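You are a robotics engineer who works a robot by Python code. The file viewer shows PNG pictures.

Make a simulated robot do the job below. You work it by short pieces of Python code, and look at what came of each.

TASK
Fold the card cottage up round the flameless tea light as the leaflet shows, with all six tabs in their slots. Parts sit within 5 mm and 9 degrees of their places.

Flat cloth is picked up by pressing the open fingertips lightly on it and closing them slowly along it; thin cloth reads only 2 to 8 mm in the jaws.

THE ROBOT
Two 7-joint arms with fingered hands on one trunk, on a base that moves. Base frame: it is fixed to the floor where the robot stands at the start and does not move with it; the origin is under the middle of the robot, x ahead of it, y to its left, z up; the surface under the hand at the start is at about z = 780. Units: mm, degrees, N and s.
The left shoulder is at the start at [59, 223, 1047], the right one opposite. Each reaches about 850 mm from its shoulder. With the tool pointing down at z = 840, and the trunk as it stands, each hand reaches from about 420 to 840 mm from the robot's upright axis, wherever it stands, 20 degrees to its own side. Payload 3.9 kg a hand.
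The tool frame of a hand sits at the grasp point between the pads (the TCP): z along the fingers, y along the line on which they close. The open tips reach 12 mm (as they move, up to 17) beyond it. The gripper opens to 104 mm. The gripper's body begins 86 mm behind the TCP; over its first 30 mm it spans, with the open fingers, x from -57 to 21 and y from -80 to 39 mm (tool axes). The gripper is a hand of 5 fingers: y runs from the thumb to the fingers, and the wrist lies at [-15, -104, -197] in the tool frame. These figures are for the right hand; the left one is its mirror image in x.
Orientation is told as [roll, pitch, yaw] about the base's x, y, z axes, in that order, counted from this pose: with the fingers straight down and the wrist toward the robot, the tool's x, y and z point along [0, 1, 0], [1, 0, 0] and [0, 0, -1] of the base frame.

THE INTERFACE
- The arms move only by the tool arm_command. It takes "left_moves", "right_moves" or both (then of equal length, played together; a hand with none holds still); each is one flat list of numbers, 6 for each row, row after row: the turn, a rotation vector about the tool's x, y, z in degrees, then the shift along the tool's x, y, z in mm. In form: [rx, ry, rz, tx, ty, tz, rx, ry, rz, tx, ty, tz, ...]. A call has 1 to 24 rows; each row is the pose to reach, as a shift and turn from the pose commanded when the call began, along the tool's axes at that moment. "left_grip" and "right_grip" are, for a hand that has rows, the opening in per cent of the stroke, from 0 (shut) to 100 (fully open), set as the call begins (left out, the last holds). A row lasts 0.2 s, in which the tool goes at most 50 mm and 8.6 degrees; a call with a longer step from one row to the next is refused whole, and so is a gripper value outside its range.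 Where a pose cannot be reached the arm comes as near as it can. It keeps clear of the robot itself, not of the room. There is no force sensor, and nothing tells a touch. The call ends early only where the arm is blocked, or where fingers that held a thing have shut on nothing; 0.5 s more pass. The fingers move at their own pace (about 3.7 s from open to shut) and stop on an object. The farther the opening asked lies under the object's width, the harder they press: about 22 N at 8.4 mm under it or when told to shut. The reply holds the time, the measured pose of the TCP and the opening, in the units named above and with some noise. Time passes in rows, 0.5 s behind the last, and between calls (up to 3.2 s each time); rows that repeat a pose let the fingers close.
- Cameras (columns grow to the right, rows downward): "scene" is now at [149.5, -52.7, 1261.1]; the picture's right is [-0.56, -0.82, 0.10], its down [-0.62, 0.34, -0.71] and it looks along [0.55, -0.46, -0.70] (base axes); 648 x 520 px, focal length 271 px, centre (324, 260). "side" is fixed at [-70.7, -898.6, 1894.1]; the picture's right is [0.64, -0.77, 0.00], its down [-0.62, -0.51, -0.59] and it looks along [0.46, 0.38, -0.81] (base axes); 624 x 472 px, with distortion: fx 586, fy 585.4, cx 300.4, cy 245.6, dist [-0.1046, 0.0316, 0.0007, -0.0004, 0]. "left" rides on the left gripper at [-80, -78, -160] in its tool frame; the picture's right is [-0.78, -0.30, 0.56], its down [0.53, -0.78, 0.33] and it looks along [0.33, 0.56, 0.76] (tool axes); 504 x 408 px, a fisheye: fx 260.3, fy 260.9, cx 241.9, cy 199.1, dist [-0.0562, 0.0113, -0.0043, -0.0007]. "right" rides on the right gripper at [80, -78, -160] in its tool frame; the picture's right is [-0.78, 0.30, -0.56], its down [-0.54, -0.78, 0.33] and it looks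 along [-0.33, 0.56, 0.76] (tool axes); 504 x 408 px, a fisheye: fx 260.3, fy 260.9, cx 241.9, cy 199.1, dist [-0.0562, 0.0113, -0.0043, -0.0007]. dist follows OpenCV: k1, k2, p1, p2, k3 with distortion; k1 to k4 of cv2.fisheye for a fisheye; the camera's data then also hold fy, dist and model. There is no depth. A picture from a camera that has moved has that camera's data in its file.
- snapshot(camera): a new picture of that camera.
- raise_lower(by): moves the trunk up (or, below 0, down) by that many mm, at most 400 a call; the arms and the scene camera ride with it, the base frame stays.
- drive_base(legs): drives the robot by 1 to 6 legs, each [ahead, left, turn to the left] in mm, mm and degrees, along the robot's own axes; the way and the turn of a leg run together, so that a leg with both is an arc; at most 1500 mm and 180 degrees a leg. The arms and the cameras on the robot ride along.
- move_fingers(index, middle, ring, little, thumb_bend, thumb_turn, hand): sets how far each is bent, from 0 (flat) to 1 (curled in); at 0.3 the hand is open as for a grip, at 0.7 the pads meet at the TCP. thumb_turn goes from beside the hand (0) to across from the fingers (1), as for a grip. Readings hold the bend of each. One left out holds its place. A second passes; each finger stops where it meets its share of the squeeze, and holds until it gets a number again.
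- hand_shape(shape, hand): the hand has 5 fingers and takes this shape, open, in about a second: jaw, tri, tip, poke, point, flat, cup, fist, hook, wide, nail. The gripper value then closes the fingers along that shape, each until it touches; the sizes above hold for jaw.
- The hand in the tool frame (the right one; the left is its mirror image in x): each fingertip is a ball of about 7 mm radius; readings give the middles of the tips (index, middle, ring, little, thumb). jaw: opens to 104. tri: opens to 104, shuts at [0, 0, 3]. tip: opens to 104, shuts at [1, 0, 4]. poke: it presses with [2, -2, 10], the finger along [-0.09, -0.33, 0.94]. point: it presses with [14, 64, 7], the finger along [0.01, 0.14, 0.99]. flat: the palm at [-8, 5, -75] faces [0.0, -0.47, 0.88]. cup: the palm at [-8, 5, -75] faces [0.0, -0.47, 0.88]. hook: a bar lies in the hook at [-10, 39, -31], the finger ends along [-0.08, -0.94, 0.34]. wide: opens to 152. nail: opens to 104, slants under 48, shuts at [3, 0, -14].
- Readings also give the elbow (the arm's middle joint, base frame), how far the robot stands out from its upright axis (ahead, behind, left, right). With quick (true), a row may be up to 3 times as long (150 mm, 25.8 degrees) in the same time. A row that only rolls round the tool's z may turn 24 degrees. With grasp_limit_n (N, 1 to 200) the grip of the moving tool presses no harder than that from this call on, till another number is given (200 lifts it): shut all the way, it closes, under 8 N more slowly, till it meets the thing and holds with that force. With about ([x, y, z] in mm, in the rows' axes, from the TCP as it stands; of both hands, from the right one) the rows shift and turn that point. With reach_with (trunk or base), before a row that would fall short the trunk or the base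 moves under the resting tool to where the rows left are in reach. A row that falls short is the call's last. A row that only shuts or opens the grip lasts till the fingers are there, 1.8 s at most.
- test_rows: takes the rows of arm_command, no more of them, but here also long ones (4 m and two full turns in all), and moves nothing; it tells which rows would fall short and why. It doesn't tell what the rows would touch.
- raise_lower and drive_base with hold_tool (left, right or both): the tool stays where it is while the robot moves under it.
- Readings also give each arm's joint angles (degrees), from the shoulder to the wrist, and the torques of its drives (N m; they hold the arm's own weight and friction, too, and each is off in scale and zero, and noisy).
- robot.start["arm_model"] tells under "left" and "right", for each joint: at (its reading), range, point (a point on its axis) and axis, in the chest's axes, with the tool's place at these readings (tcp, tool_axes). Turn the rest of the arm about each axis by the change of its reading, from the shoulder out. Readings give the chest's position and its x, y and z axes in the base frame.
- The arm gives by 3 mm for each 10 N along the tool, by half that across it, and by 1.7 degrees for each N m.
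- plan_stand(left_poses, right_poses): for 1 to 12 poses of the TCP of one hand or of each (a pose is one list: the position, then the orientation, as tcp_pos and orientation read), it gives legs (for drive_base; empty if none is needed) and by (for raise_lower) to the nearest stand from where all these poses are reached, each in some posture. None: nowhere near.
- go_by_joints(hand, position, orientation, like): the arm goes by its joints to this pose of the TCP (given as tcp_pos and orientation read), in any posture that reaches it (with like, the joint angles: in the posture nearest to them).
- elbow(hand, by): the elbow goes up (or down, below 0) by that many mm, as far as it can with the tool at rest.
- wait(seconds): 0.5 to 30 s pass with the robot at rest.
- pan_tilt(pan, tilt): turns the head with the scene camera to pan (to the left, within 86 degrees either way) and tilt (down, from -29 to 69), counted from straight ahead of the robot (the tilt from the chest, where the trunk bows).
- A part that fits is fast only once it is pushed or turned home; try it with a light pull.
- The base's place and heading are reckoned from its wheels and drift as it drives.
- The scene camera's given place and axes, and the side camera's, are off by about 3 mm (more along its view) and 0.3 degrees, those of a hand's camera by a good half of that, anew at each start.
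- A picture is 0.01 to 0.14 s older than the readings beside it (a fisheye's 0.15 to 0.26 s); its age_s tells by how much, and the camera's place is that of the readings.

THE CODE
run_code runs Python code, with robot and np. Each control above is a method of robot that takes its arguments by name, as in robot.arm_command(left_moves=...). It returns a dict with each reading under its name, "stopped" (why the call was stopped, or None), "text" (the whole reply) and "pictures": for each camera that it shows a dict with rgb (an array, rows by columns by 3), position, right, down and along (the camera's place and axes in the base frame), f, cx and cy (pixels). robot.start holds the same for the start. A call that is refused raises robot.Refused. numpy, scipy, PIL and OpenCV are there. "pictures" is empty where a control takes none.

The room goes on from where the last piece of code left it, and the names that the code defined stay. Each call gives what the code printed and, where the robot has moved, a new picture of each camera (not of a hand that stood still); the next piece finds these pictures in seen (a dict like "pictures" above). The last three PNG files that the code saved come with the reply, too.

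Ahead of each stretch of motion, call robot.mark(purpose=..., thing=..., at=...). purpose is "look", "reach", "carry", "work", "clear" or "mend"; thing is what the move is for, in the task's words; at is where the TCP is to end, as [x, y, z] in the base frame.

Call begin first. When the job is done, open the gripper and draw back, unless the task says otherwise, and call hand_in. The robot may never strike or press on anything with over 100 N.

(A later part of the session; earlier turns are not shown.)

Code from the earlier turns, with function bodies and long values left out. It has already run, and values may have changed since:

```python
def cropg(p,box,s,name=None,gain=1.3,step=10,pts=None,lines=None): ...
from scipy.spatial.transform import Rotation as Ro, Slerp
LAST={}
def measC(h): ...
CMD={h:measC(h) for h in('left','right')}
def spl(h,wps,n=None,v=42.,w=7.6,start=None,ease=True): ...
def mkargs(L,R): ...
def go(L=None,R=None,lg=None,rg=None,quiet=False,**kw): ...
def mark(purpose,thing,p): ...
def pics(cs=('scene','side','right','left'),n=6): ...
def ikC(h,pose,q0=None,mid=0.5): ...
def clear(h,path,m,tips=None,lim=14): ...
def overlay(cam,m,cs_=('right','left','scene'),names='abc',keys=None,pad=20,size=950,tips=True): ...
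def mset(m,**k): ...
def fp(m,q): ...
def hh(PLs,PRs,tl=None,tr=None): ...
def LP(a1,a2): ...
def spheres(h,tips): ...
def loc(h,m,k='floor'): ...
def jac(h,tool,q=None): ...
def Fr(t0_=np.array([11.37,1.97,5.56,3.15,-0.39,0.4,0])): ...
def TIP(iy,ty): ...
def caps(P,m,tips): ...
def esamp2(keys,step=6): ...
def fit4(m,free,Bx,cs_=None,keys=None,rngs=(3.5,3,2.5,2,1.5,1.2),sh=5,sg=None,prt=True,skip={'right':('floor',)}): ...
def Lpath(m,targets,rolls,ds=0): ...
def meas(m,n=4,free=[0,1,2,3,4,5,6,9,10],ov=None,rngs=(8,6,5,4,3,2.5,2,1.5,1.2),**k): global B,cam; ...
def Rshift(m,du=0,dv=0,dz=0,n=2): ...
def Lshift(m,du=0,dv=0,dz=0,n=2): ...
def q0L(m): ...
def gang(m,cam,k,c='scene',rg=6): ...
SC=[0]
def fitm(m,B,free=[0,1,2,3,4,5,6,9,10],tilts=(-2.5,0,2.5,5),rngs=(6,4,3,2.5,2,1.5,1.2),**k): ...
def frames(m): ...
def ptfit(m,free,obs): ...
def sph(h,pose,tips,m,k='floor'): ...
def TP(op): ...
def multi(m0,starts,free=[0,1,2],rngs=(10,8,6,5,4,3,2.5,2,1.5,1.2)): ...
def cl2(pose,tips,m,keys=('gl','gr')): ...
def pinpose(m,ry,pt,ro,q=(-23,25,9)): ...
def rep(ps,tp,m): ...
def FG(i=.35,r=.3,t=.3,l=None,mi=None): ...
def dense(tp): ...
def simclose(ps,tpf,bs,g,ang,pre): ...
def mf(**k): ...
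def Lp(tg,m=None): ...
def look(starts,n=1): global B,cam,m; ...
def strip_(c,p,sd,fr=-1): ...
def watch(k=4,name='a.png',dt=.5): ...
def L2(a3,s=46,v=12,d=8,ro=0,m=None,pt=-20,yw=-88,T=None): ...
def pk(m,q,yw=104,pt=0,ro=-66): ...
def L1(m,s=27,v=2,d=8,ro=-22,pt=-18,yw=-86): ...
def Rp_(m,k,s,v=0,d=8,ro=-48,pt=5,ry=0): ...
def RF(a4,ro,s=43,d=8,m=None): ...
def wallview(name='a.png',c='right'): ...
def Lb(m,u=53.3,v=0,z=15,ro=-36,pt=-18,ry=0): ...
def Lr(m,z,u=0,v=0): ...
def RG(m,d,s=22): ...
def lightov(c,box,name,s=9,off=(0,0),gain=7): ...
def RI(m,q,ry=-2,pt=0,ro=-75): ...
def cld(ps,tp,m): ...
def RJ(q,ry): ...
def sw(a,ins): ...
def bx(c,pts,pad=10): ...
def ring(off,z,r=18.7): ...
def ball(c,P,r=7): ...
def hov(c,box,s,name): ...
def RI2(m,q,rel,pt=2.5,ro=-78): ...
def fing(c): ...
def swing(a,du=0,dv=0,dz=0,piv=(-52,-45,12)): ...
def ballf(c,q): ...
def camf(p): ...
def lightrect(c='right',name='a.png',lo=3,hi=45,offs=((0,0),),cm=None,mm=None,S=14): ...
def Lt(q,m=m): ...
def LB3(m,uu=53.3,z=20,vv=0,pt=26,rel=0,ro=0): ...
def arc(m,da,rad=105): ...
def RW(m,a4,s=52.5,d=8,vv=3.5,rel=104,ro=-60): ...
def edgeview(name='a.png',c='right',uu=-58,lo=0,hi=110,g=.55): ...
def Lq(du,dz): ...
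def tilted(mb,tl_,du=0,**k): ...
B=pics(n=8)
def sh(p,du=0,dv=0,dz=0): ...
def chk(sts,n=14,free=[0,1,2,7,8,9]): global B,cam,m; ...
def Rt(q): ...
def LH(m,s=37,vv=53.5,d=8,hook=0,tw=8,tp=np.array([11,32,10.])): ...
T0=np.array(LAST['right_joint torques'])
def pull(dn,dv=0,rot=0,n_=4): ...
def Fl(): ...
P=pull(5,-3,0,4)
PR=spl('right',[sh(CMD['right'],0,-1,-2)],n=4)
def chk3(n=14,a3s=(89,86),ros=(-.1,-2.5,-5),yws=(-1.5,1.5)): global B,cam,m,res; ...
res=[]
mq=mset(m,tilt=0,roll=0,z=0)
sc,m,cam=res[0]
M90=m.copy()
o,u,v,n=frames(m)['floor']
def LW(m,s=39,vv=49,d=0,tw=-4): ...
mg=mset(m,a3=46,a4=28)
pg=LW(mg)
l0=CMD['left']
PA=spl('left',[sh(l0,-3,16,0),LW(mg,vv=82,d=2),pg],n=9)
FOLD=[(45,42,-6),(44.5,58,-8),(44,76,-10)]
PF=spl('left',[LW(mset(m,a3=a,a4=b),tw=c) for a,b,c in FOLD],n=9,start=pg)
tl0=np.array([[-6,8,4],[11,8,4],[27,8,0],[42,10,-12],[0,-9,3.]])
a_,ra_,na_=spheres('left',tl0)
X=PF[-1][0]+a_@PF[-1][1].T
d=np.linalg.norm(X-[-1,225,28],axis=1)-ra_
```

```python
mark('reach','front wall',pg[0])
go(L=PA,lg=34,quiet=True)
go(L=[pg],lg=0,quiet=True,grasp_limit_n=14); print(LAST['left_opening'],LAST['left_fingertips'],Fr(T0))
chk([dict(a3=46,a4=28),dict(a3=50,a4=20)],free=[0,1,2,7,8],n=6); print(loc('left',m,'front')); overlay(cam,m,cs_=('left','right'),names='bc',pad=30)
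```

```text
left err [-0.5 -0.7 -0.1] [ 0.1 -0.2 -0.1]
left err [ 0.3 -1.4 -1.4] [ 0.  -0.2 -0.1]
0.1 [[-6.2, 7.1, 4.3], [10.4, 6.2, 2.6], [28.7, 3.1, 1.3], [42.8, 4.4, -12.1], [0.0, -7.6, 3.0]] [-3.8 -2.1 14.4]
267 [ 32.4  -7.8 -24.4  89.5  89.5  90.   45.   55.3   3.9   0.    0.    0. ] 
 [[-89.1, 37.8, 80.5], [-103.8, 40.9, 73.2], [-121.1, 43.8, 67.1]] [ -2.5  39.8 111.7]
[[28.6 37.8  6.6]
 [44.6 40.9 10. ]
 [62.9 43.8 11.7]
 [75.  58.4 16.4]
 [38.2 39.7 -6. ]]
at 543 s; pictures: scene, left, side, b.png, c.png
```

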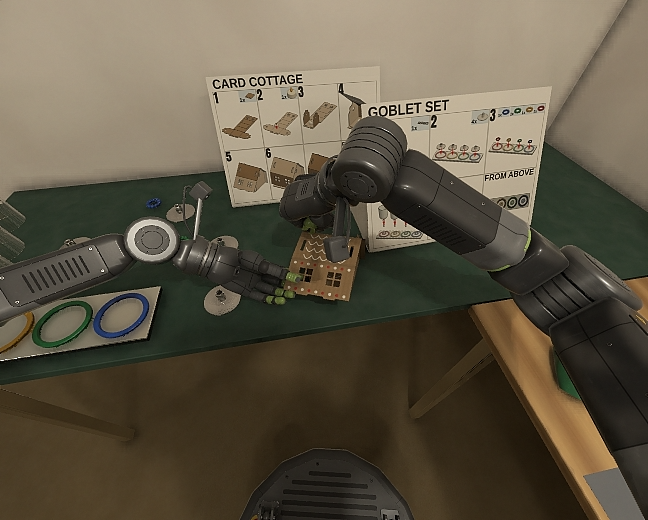

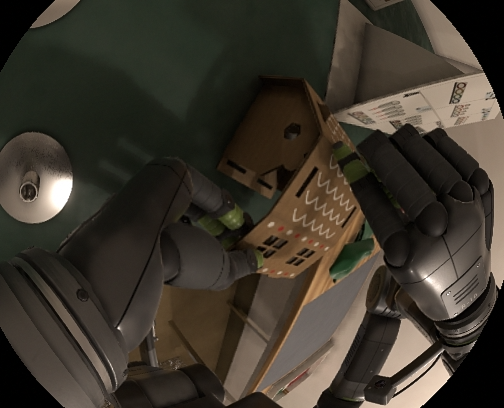

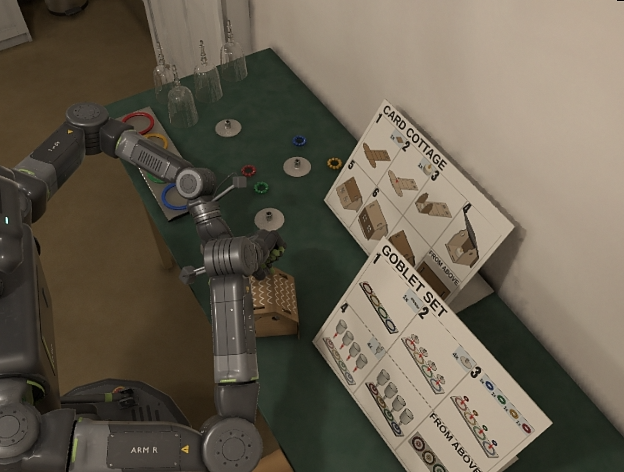

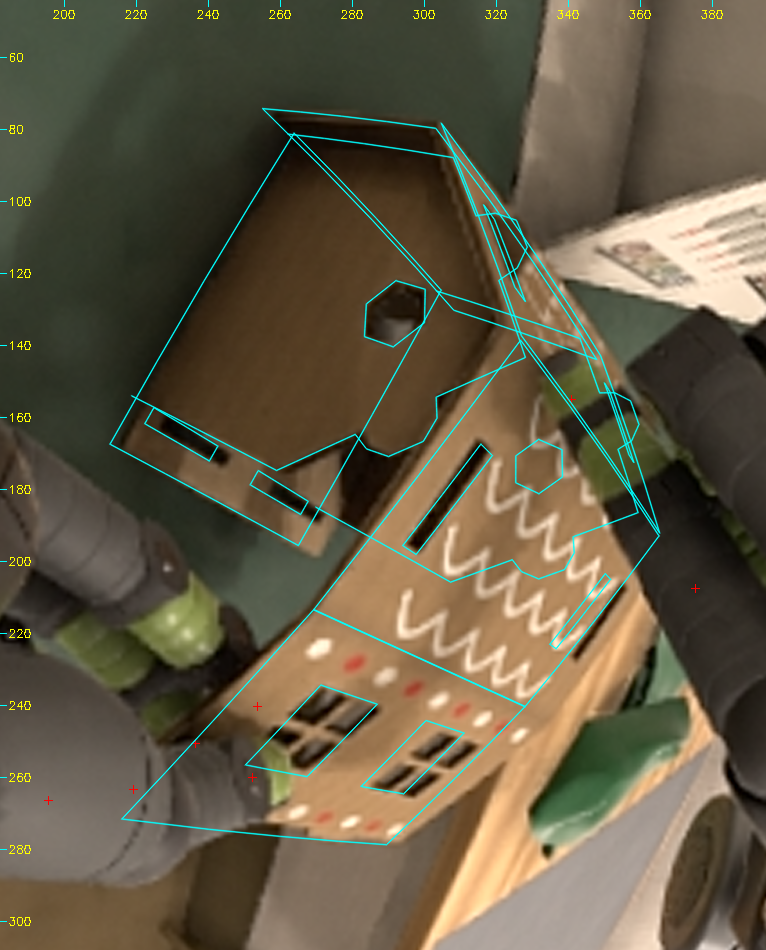

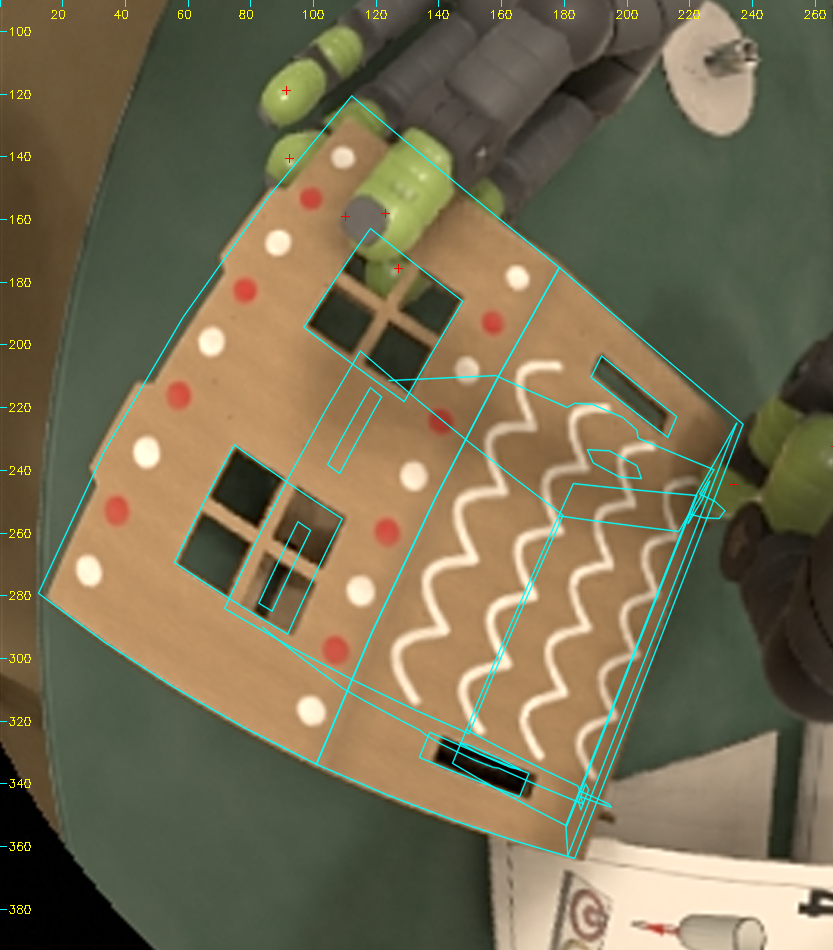

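```python
def fitbest(ms,free=[0,1,2,7,8],rngs=(4,3,2.5,2,1.5,1.2),k=3):
    global m,cam,res
    res=[]
    for m0 in ms:
        mm,cc=fit4(m0,free,B,rngs=rngs,prt=False); res.append((SC[0],mm,cc))
    res.sort(key=lambda r:-r[0])
    for r in res[:k]: print(round(r[0]),r[1].round(1))
    _,m,cam=res[0]
fitbest([mset(M90,a3=a,a4=b) for a,b in((46,28),(48,24),(50,20))])
m=M90.copy()
FOLD=[(45,42,-7),(44.5,58,-10),(44,76,-13)]
PF=spl('left',[LW(mset(m,a3=a,a4=b),tw=c) for a,b,c in FOLD],n=9)
mark('work','front wall',PF[-1][0])
go(L=PF,quiet=True); print(LAST['left_opening'],LAST['left_fingertips'],Fr(T0))
B=pics(n=14); fitbest([mset(M90,a3=a,a4=b,yaw=M90[2]+y_) for a,b in((44,76),(47,68),(50,60)) for y_ in(-2,0,2)]); print(loc('left',m,'front')); overlay(cam,m,cs_=('left','right'),names='bc',pad=30)
```

```text
271 [ 32.9  -7.  -24.1  89.5  89.5  90.   45.   50.8  15.    0.    0.    0. ]
266 [ 32.8  -8.1 -24.5  89.5  89.5  90.   45.   55.3   4.6   0.    0.    0. ]
262 [ 33.   -6.7 -24.1  89.5  89.5  90.   45.   48.5  19.2   0.    0.    0. ]
left err [-1.9  0.5 -3.6] [ 0.3 -0.2 -0.4]
0.1 [[-5.3, 6.2, 4.2], [11.3, 4.6, 3.3], [27.9, 0.4, 0.9], [42.3, 3.5, -12.2], [0.3, -6.8, 2.4]] [ 1.4 -5.2 15. ]
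316 [ 32.6  -9.7 -27.   89.5  89.5  90.   45.   52.7  57.6   0.    0.    0. ]
315 [ 32.5  -9.8 -27.   89.5  89.5  90.   45.   52.6  57.8   0.    0.    0. ]
314 [ 32.6  -9.8 -27.   89.5  89.5  90.   45.   52.6  57.6   0.    0.    0. ]
[[30.1 36.1  4.4]
 [46.1 40.7  5.4]
 [62.3 46.7  3.8]
 [72.7 62.7  8.4]
 [37.3 38.8 -7.6]]
at 546 s; pictures: scene, right, left, side, b.png, c.png
```

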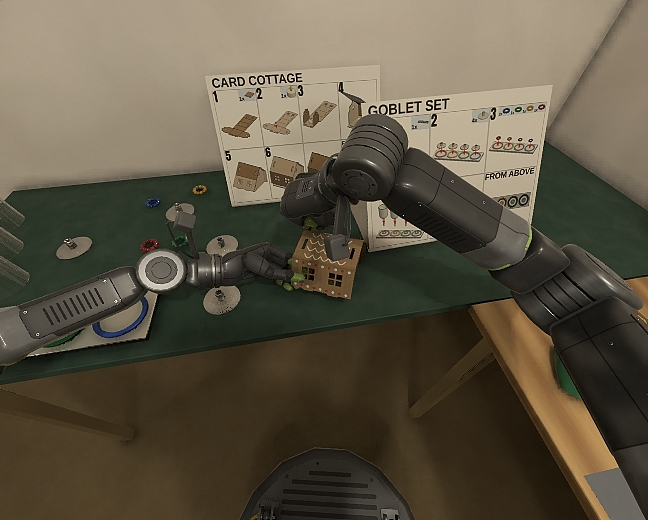

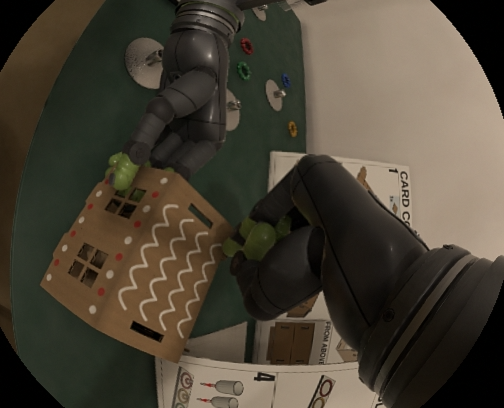

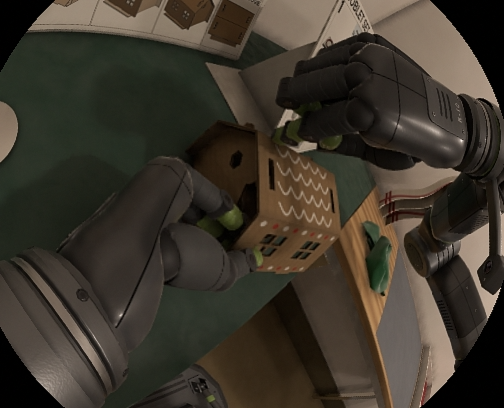

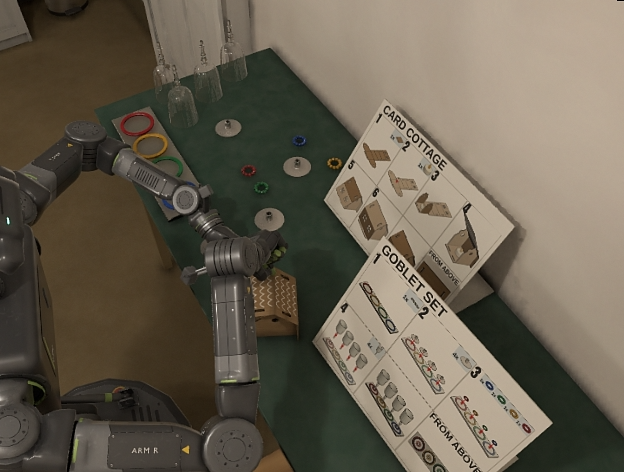

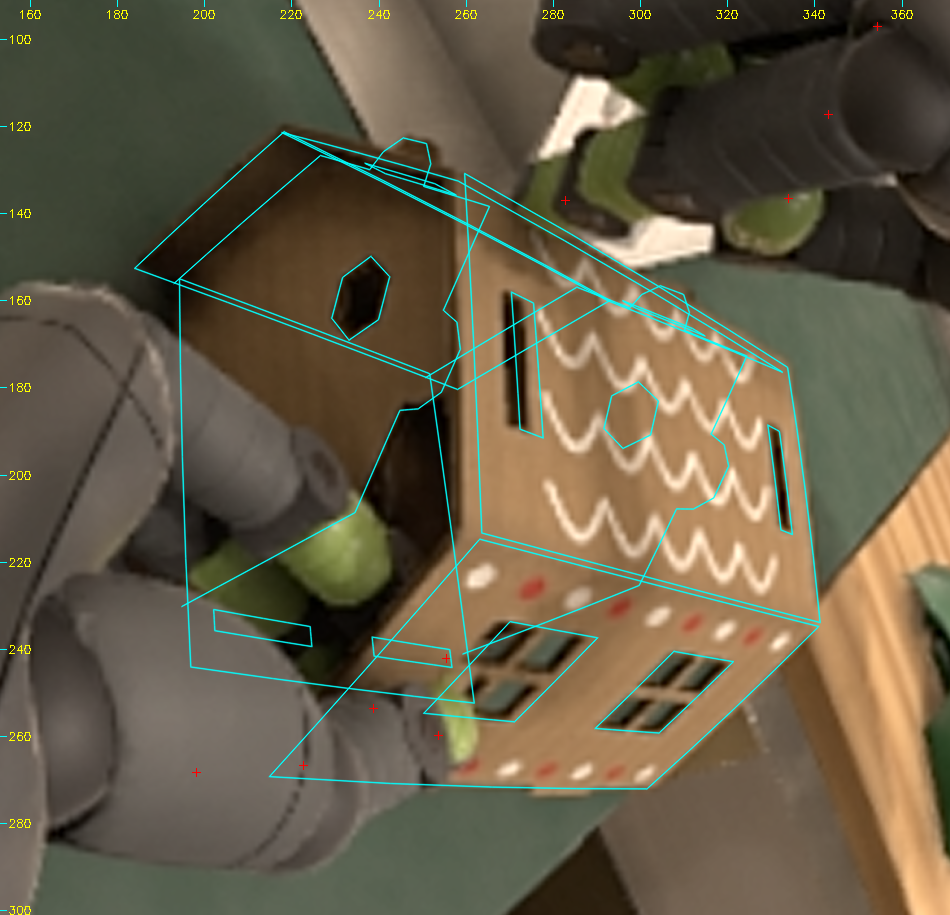

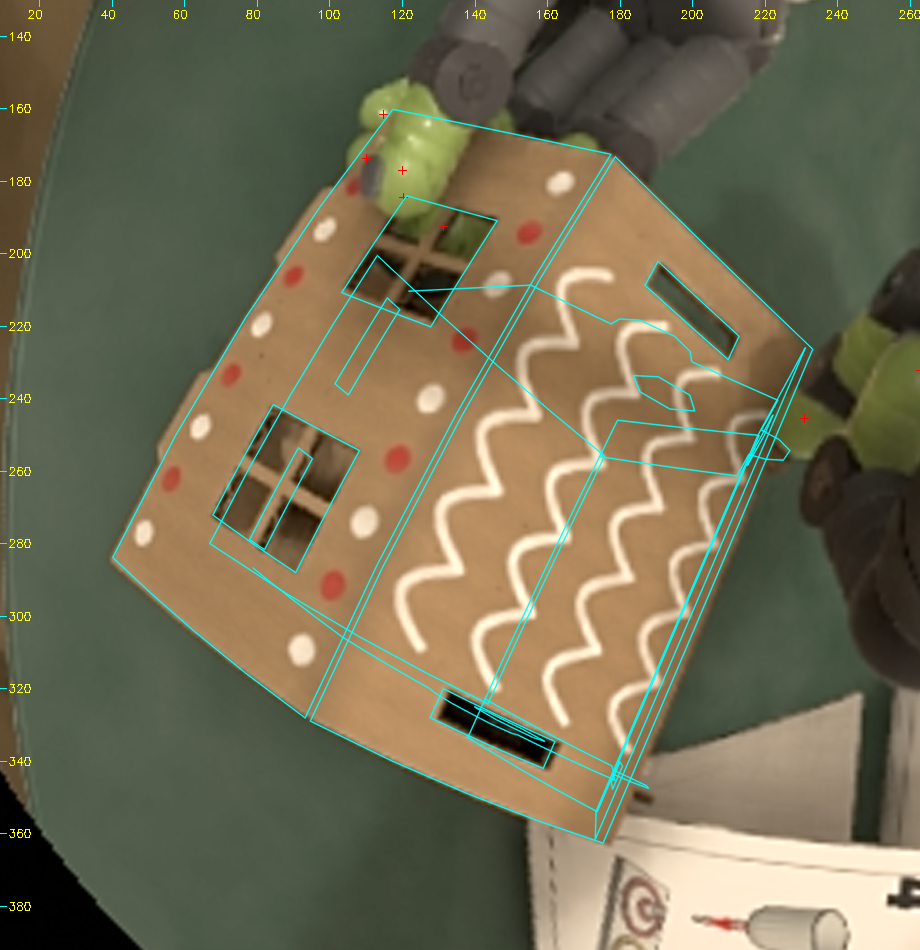

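```python
M91=m.copy()
def starts(m,ros=(-3,.1,3),tls=(-2,.1),ref=(0,40,105),**k):
    out=[]; r=fp(m,ref)
    for ro_ in ros:
        for tl_ in tls:
            m0=mset(m,tilt=tl_,roll=ro_,z=max(0,-ro_*1.8)+max(0,-tl_*1.8),**k); d_=r-fp(m0,ref); out.append(mset(m0,x=m0[0]+d_[0],y=m0[1]+d_[1]))
    return out
fitbest(starts(M91),free=[0,1,2,7,8,9,10,11],k=6); print([fp(m,(a,b,-1))[2].round(1) for a,b in((-57,45),(-57,-45),(46,58),(46,-58))]); print(loc('left',m),loc('right',m)[0]); overlay(cam,m,cs_=('left','side'),names='bc',pad=30); print(Fl()); clear('left',[measC('left')],m)
```

```text
367 [ 31.2 -13.8 -27.7  89.5  89.5  90.   45.   53.1  56.4   0.4  -1.9   2. ]
366 [ 31.2 -14.  -27.7  89.5  89.5  90.   45.   53.   56.4   0.4  -1.9   2. ]
366 [ 31.2 -13.9 -27.7  89.5  89.5  90.   45.   53.   56.4   0.5  -1.9   1.9]
366 [ 31.2 -13.8 -27.7  89.5  89.5  90.   45.   53.   56.4   0.4  -1.9   2. ]
366 [ 31.2 -14.  -27.7  89.5  89.5  90.   45.   53.   56.4   0.5  -1.9   1.9]
364 [ 31.2 -14.1 -27.7  89.5  89.5  90.   45.   53.   56.4   0.5  -1.9   2. ]
[np.float64(-1.0), np.float64(2.0), np.float64(-0.6), np.float64(3.1)]
[[-72.7  37.3  68.4]
 [-78.7  42.3  53.6]
 [-87.1  48.6  39.9]
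 [-87.6  65.   29. ]
 [-86.7  39.9  67.1]] [ -2.7  39.9 113.7]
[-6.3  4.8 -0.8]
left {'gl': (6.4, 'mm', 0), 'front': (-4.8, 'rT', 0)}
at 546 s; pictures: b.png, c.png
```

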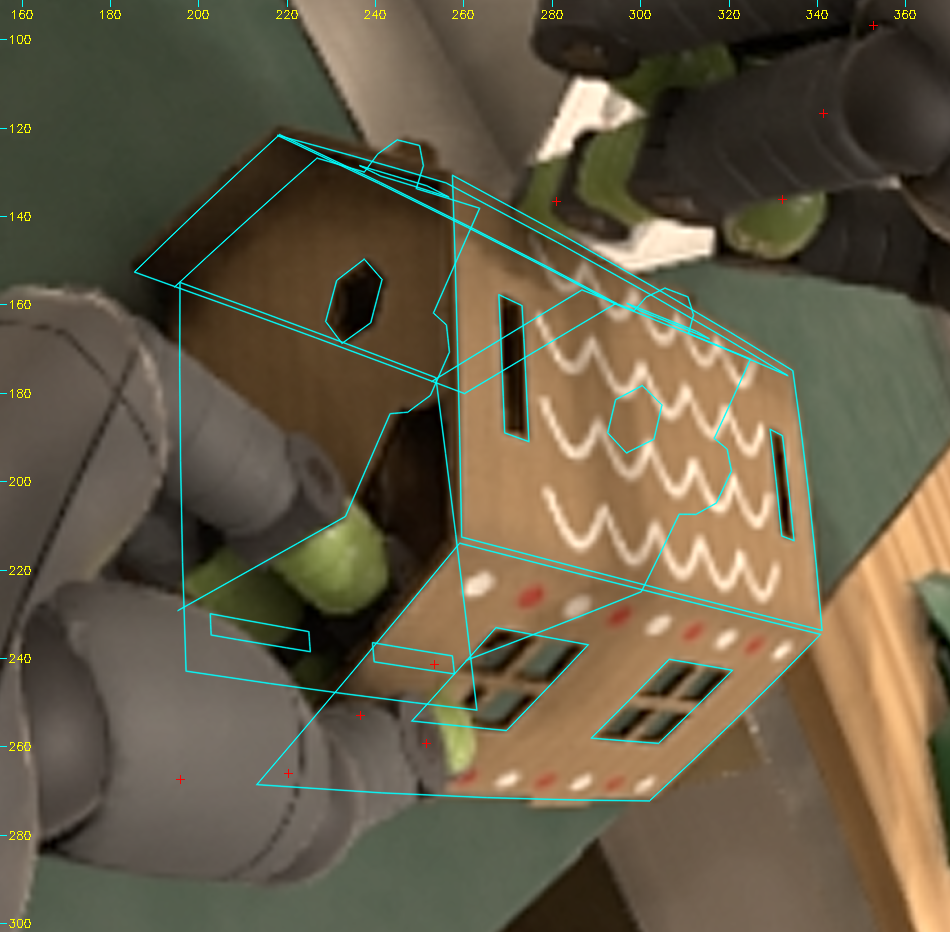

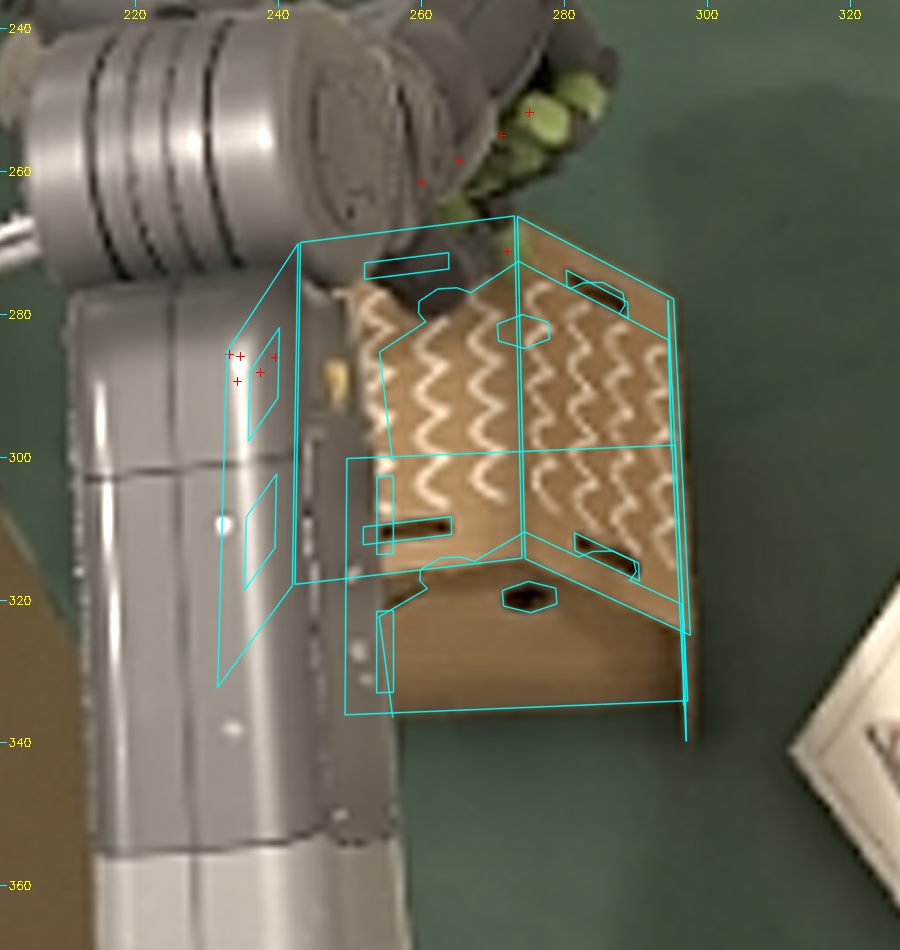

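```python
M91=m.copy(); mfl=mset(m,tilt=0,roll=0,z=0); o,u,v,n=frames(mfl)['floor']; Fm=np.array([u,v,n])
def rotv(p,a): return (p[0],Ro.from_rotvec(np.radians(-a)*v).as_matrix()@p[1])
l0=CMD['left']; l1=rotv(sh(l0,8,0,15),5); print((l0[1][:,0]@Fm.T).round(2),(l1[1][:,0]@Fm.T).round(2))
PF=spl('left',[l1],n=5); PR=spl('right',[sh(CMD['right'],-2,-2.5,0)],n=5); clear('left',PF,mset(m,a3=40,a4=76)); hh(PF,PR)
mark('work','front wall',l1[0])
go(L=PF,R=PR,quiet=True); print(LAST['left_opening'],LAST['left_fingertips'],Fr(T0),Fl())
B=pics(n=14); fitbest([x for a,b in((40,76),(43,68)) for y_ in(-3,0) for x in starts(mset(M91,yaw=M91[2]+y_),ros=(-2,.1),tls=(.1,),a3=a,a4=b)],free=[0,1,2,7,8,9,10,11],rngs=(6,5,4,3,2.5,2,1.5,1.2)); print(loc('left',m,'front'),loc('right',m)[0]); overlay(cam,m,cs_=('left','right'),names='bc',pad=30)
```

```text
[-0.26  0.21 -0.94] [-0.18  0.21 -0.96]
left {'gl': (2.3, 'mD', 2), 'r2': (6.0, 'iP', 4), 'front': (-5.7, 't1.0', 4)}
hands (11.4, 'iP', 'im', 4)
left err [-1.6  0.6 -3.1] [ 0.4 -0.1 -0.4]
right err [ 4.5 -0.3  8.4] [ 0.4 -1.2 -0.2]
0.1 [[-5.3, 5.0, 3.3], [11.3, 4.6, 4.0], [27.1, 1.3, 1.3], [42.3, 3.5, -12.2], [0.1, -7.5, 3.2]] [ 4.8 -6.6 17. ] [-6.1  5.4 -0.5]
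369 [ 30.8 -13.  -27.3  89.5  89.5  90.   45.   36.7  85.9   0.2  -1.3   0.3]
369 [ 30.8 -12.9 -27.3  89.5  89.5  90.   45.   36.7  85.9   0.2  -1.3   0.3]
369 [ 30.8 -12.9 -27.3  89.5  89.5  90.   45.   36.6  85.9   0.2  -1.3   0.3]
[[28.4 38.4  4.6]
 [44.7 41.8  4.7]
 [59.5 48.2  1.8]
 [70.8 65.1  3.9]
 [34.1 39.5 -7.7]] [ -1.7  39.6 113.5]
at 547 s; pictures: scene, left, side, b.png, c.png
```

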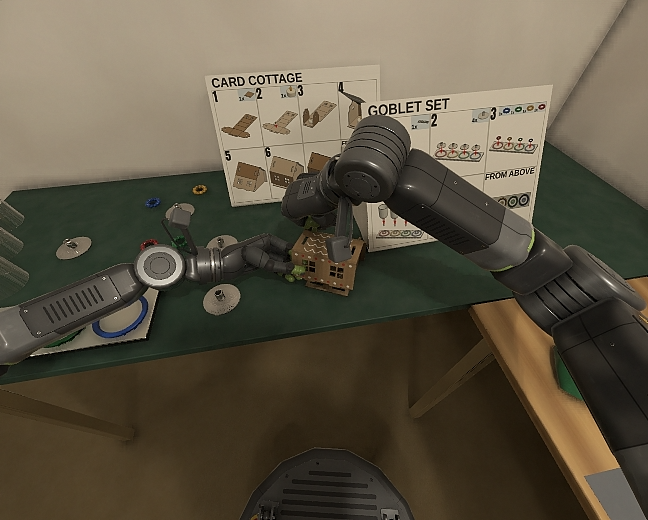

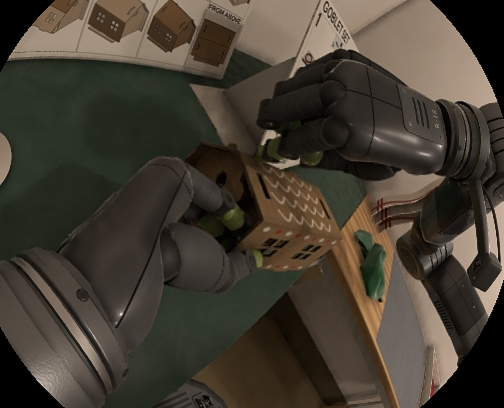

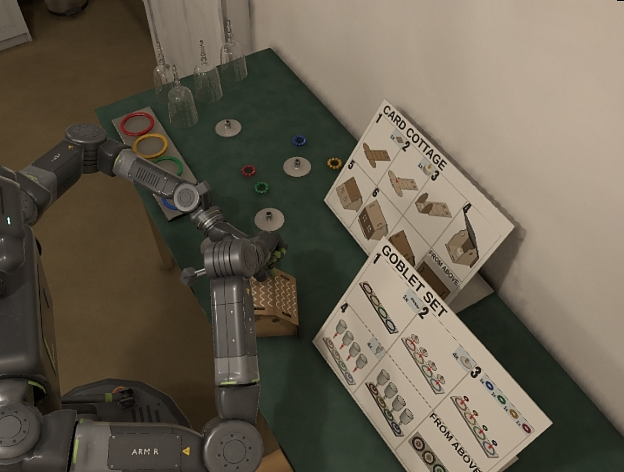

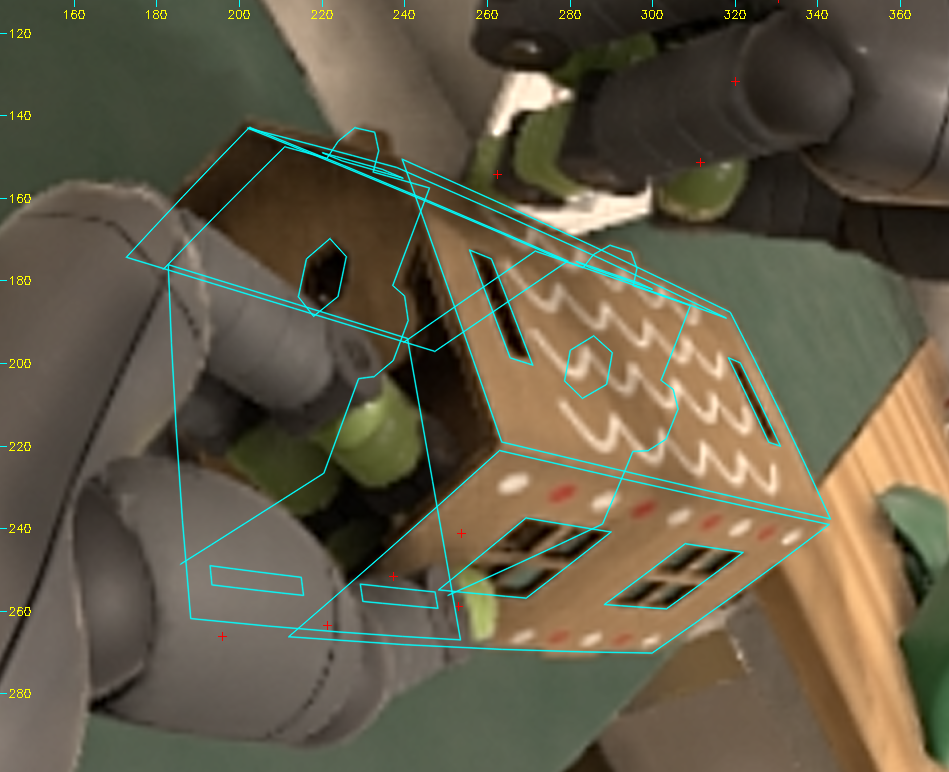

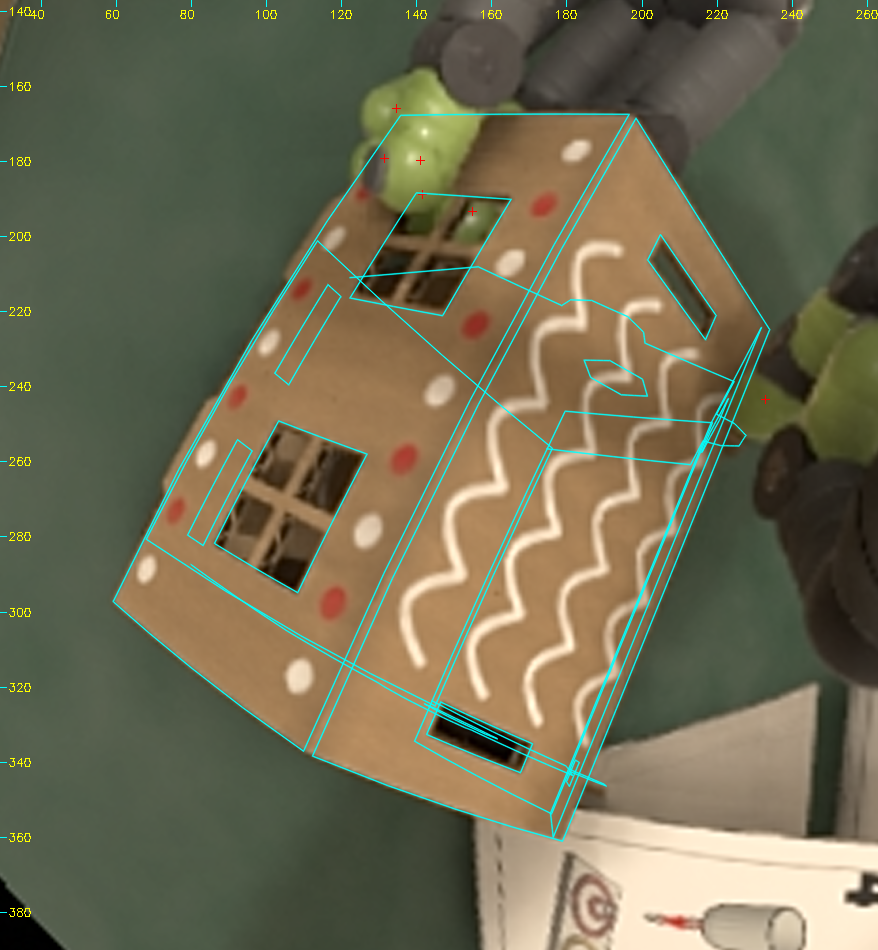

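```python
M92=m.copy()
l0=CMD['left']; l1=rotv(sh(l0,-16,0,-5),-24)
PF=spl('left',[l1],n=5); PR=spl('right',[sh(CMD['right'],3,1,5)],n=5)
mark('clear','front wall',l1[0])
go(L=PF,R=PR,quiet=True)
go(L=[l1],lg=26,quiet=True); print(LAST['left_opening'])
l2=sh(l1,0,48,6); go(L=spl('left',[l2],n=4),lg=40,quiet=True); print(Fr(T0))
B=pics(n=14); fitbest([mset(M92,roll=0,tilt=0,z=0,a3=a,a4=b) for a in(44,49) for b in(42,48,54)],rngs=(6,5,4,3,2.5,2,1.5,1.2)); print(loc('left',m),loc('right',m)[0]); overlay(cam,m,cs_=('left','right'),names='bc',pad=30)
P_=[fp(m,(u_,v_,z)) for u_ in(-25,25) for v_ in(-25,25) for z in(0,38)]
lightov(c='left',box=bx('left',P_,8),name='a.png',s=14,gain=4)
```

```text
left err [-1.7  1.6 -1.8] [ 0.4 -0.2 -0.3]
right err [2.5 0.2 3.9] [ 0.2 -0.4  0.2]
left err [-0.5  1.1 -1.3] [ 0.4 -0.1 -0.2]
26.0
left err [-0.2  0.4 -2.1] [ 0.5 -0.1 -0.2]
[0.6 0.3 3. ]
396 [ 22.5 -16.8 -30.4  89.5  89.5  90.   45.   48.5  43.    0.    0.    0. ]
396 [ 22.5 -16.8 -30.4  89.5  89.5  90.   45.   48.5  42.9   0.    0.    0. ]
396 [ 22.5 -16.8 -30.4  89.5  89.5  90.   45.   48.5  42.9   0.    0.    0. ]
[[ -60.2   92.8   71.2]
 [ -69.8   96.3   58.5]
 [ -77.4  103.8   44.9]
 [ -83.3  119.2   33.7]
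 [-109.4   92.1   97.5]] [ -1.3  39.6 114.3]
at 552 s; pictures: scene, left, side, b.png, c.png, a.png
```

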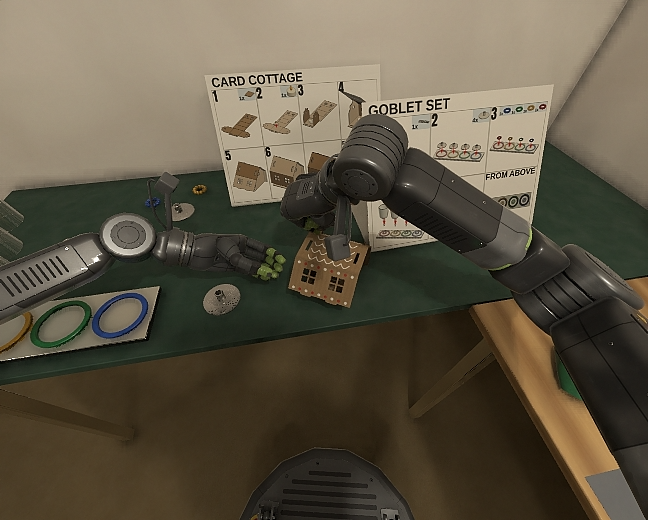

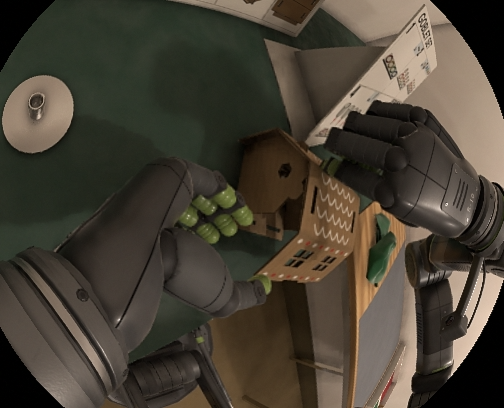

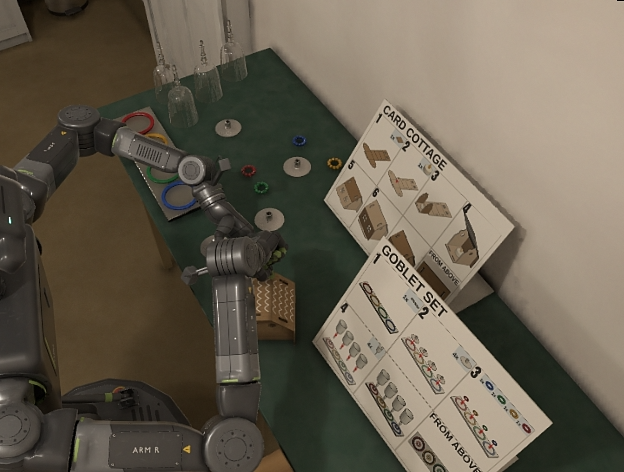

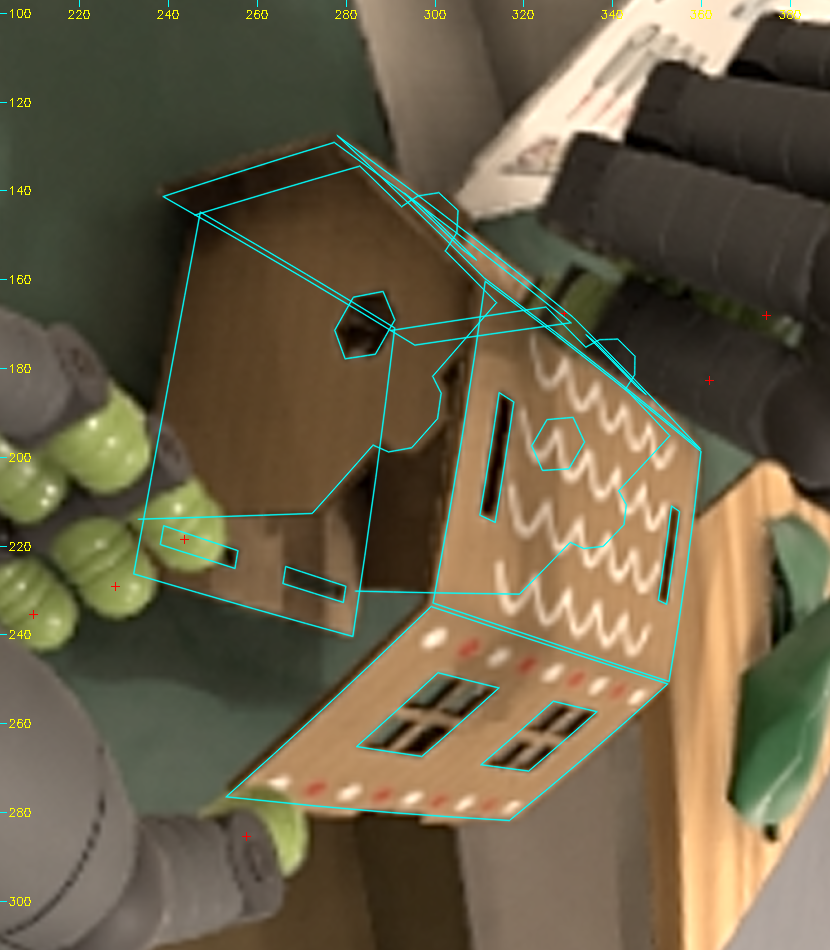

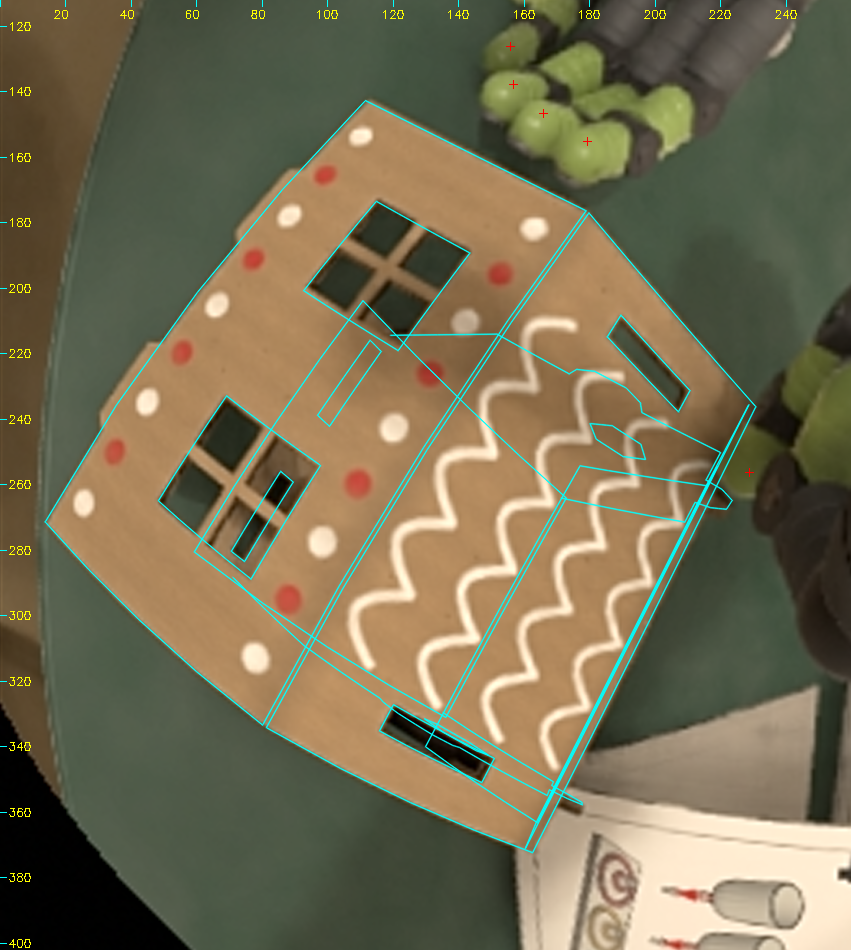

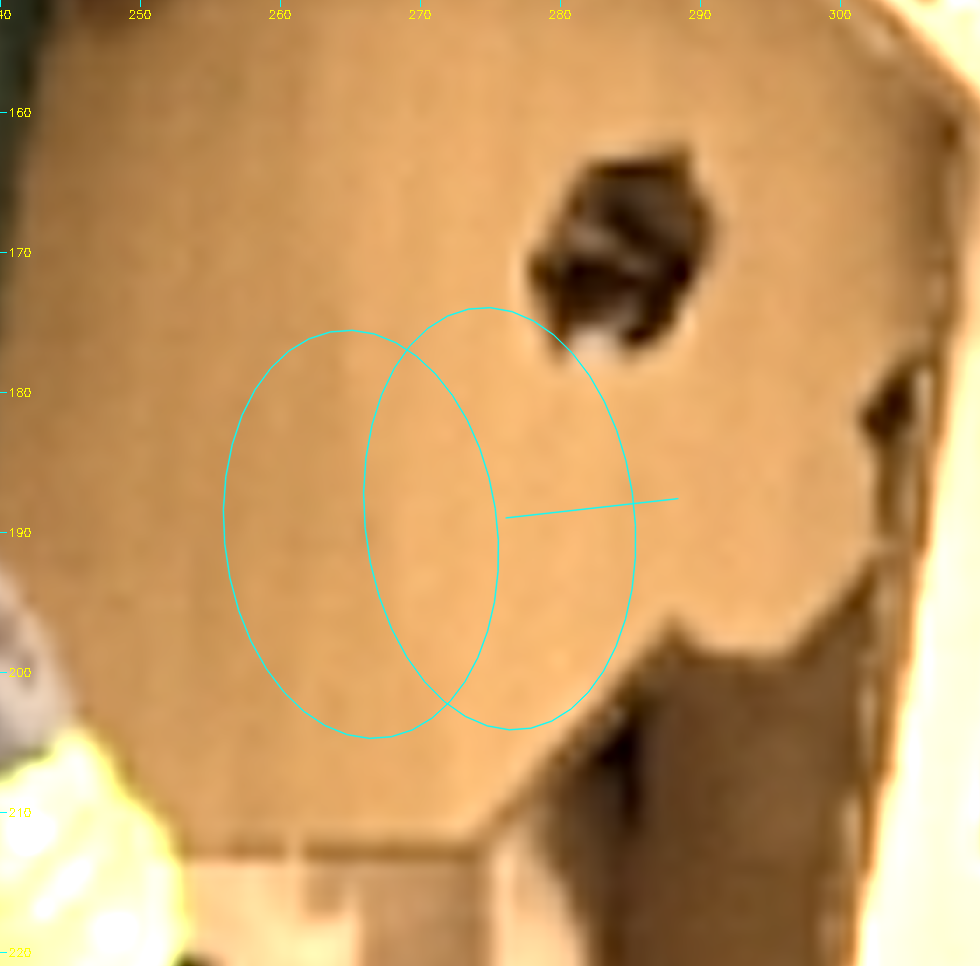

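```python
M93=m.copy(); o,u,v,n=frames(m)['floor']; Fm=np.array([u,v,n]); V6=(cam,m.copy())
r0=CMD['right']; pe=pk(m,(-128,24,30),m[2]+102,3,-60)
PR=spl('right',[sh(r0,-2,-2,20),pk(m,(-80,5,140),m[2]+98,3,-34),pk(m,(-138,0,90),m[2]+100,3,-50),pk(m,(-138,10,45),m[2]+102,3,-58),pe],n=14)
l0=CMD['left']; l1=sh(l0,45,35,35); PL=spl('left',[l1],n=6)+[l1]*8
clear('right',PR[1:],m); hh(PL,PR); print(robot.test_rows(**mkargs(PL,PR))['text'][:100])
mark('reach','front wall',pe[0])
go(L=PL,R=PR,quiet=True)
B=pics(n=20); fitbest([m.copy(),mset(m,x=m[0]-2),mset(m,y=m[1]+3)],rngs=(6,5,4,3,2.5,2,1.5,1.2)); lightrect(hi=90)
P_=[fp(m,(u_,v_,z)) for u_ in(-25,45) for v_ in(-25,25) for z in(0,38)]
lightov(c='left',box=bx('left',P_,8),name='b.png',s=12,gain=4); lightov(c='scene',box=bx('scene',P_,25),name='c.png',s=9,gain=2)
```

```text
right {}
hands (56.4, 't1.0', 'iP', 2)
every row is in reach
left fingertips at the last pose, as now bent (base frame): [[460.0, -369.0, 8
left err [ 0.8 -0.3 -3. ] [ 0.5 -0.1 -0.2]
right err [ 0.7  2.  -1.5] [0.  0.1 0. ]
554 [ 22.9 -17.2 -30.4  89.5  89.5  90.   45.   48.7  41.9   0.    0.    0. ]
554 [ 22.9 -17.2 -30.4  89.5  89.5  90.   45.   48.8  41.9   0.    0.    0. ]
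554 [ 22.9 -17.2 -30.4  89.5  89.5  90.   45.   48.8  41.9   0.    0.    0. ]
cam [-289.  -86.   45.] right axis (u,v) [ 0.28 -0.96]
at 555 s; pictures: scene, right, left, side, a.png, b.png, c.png
```

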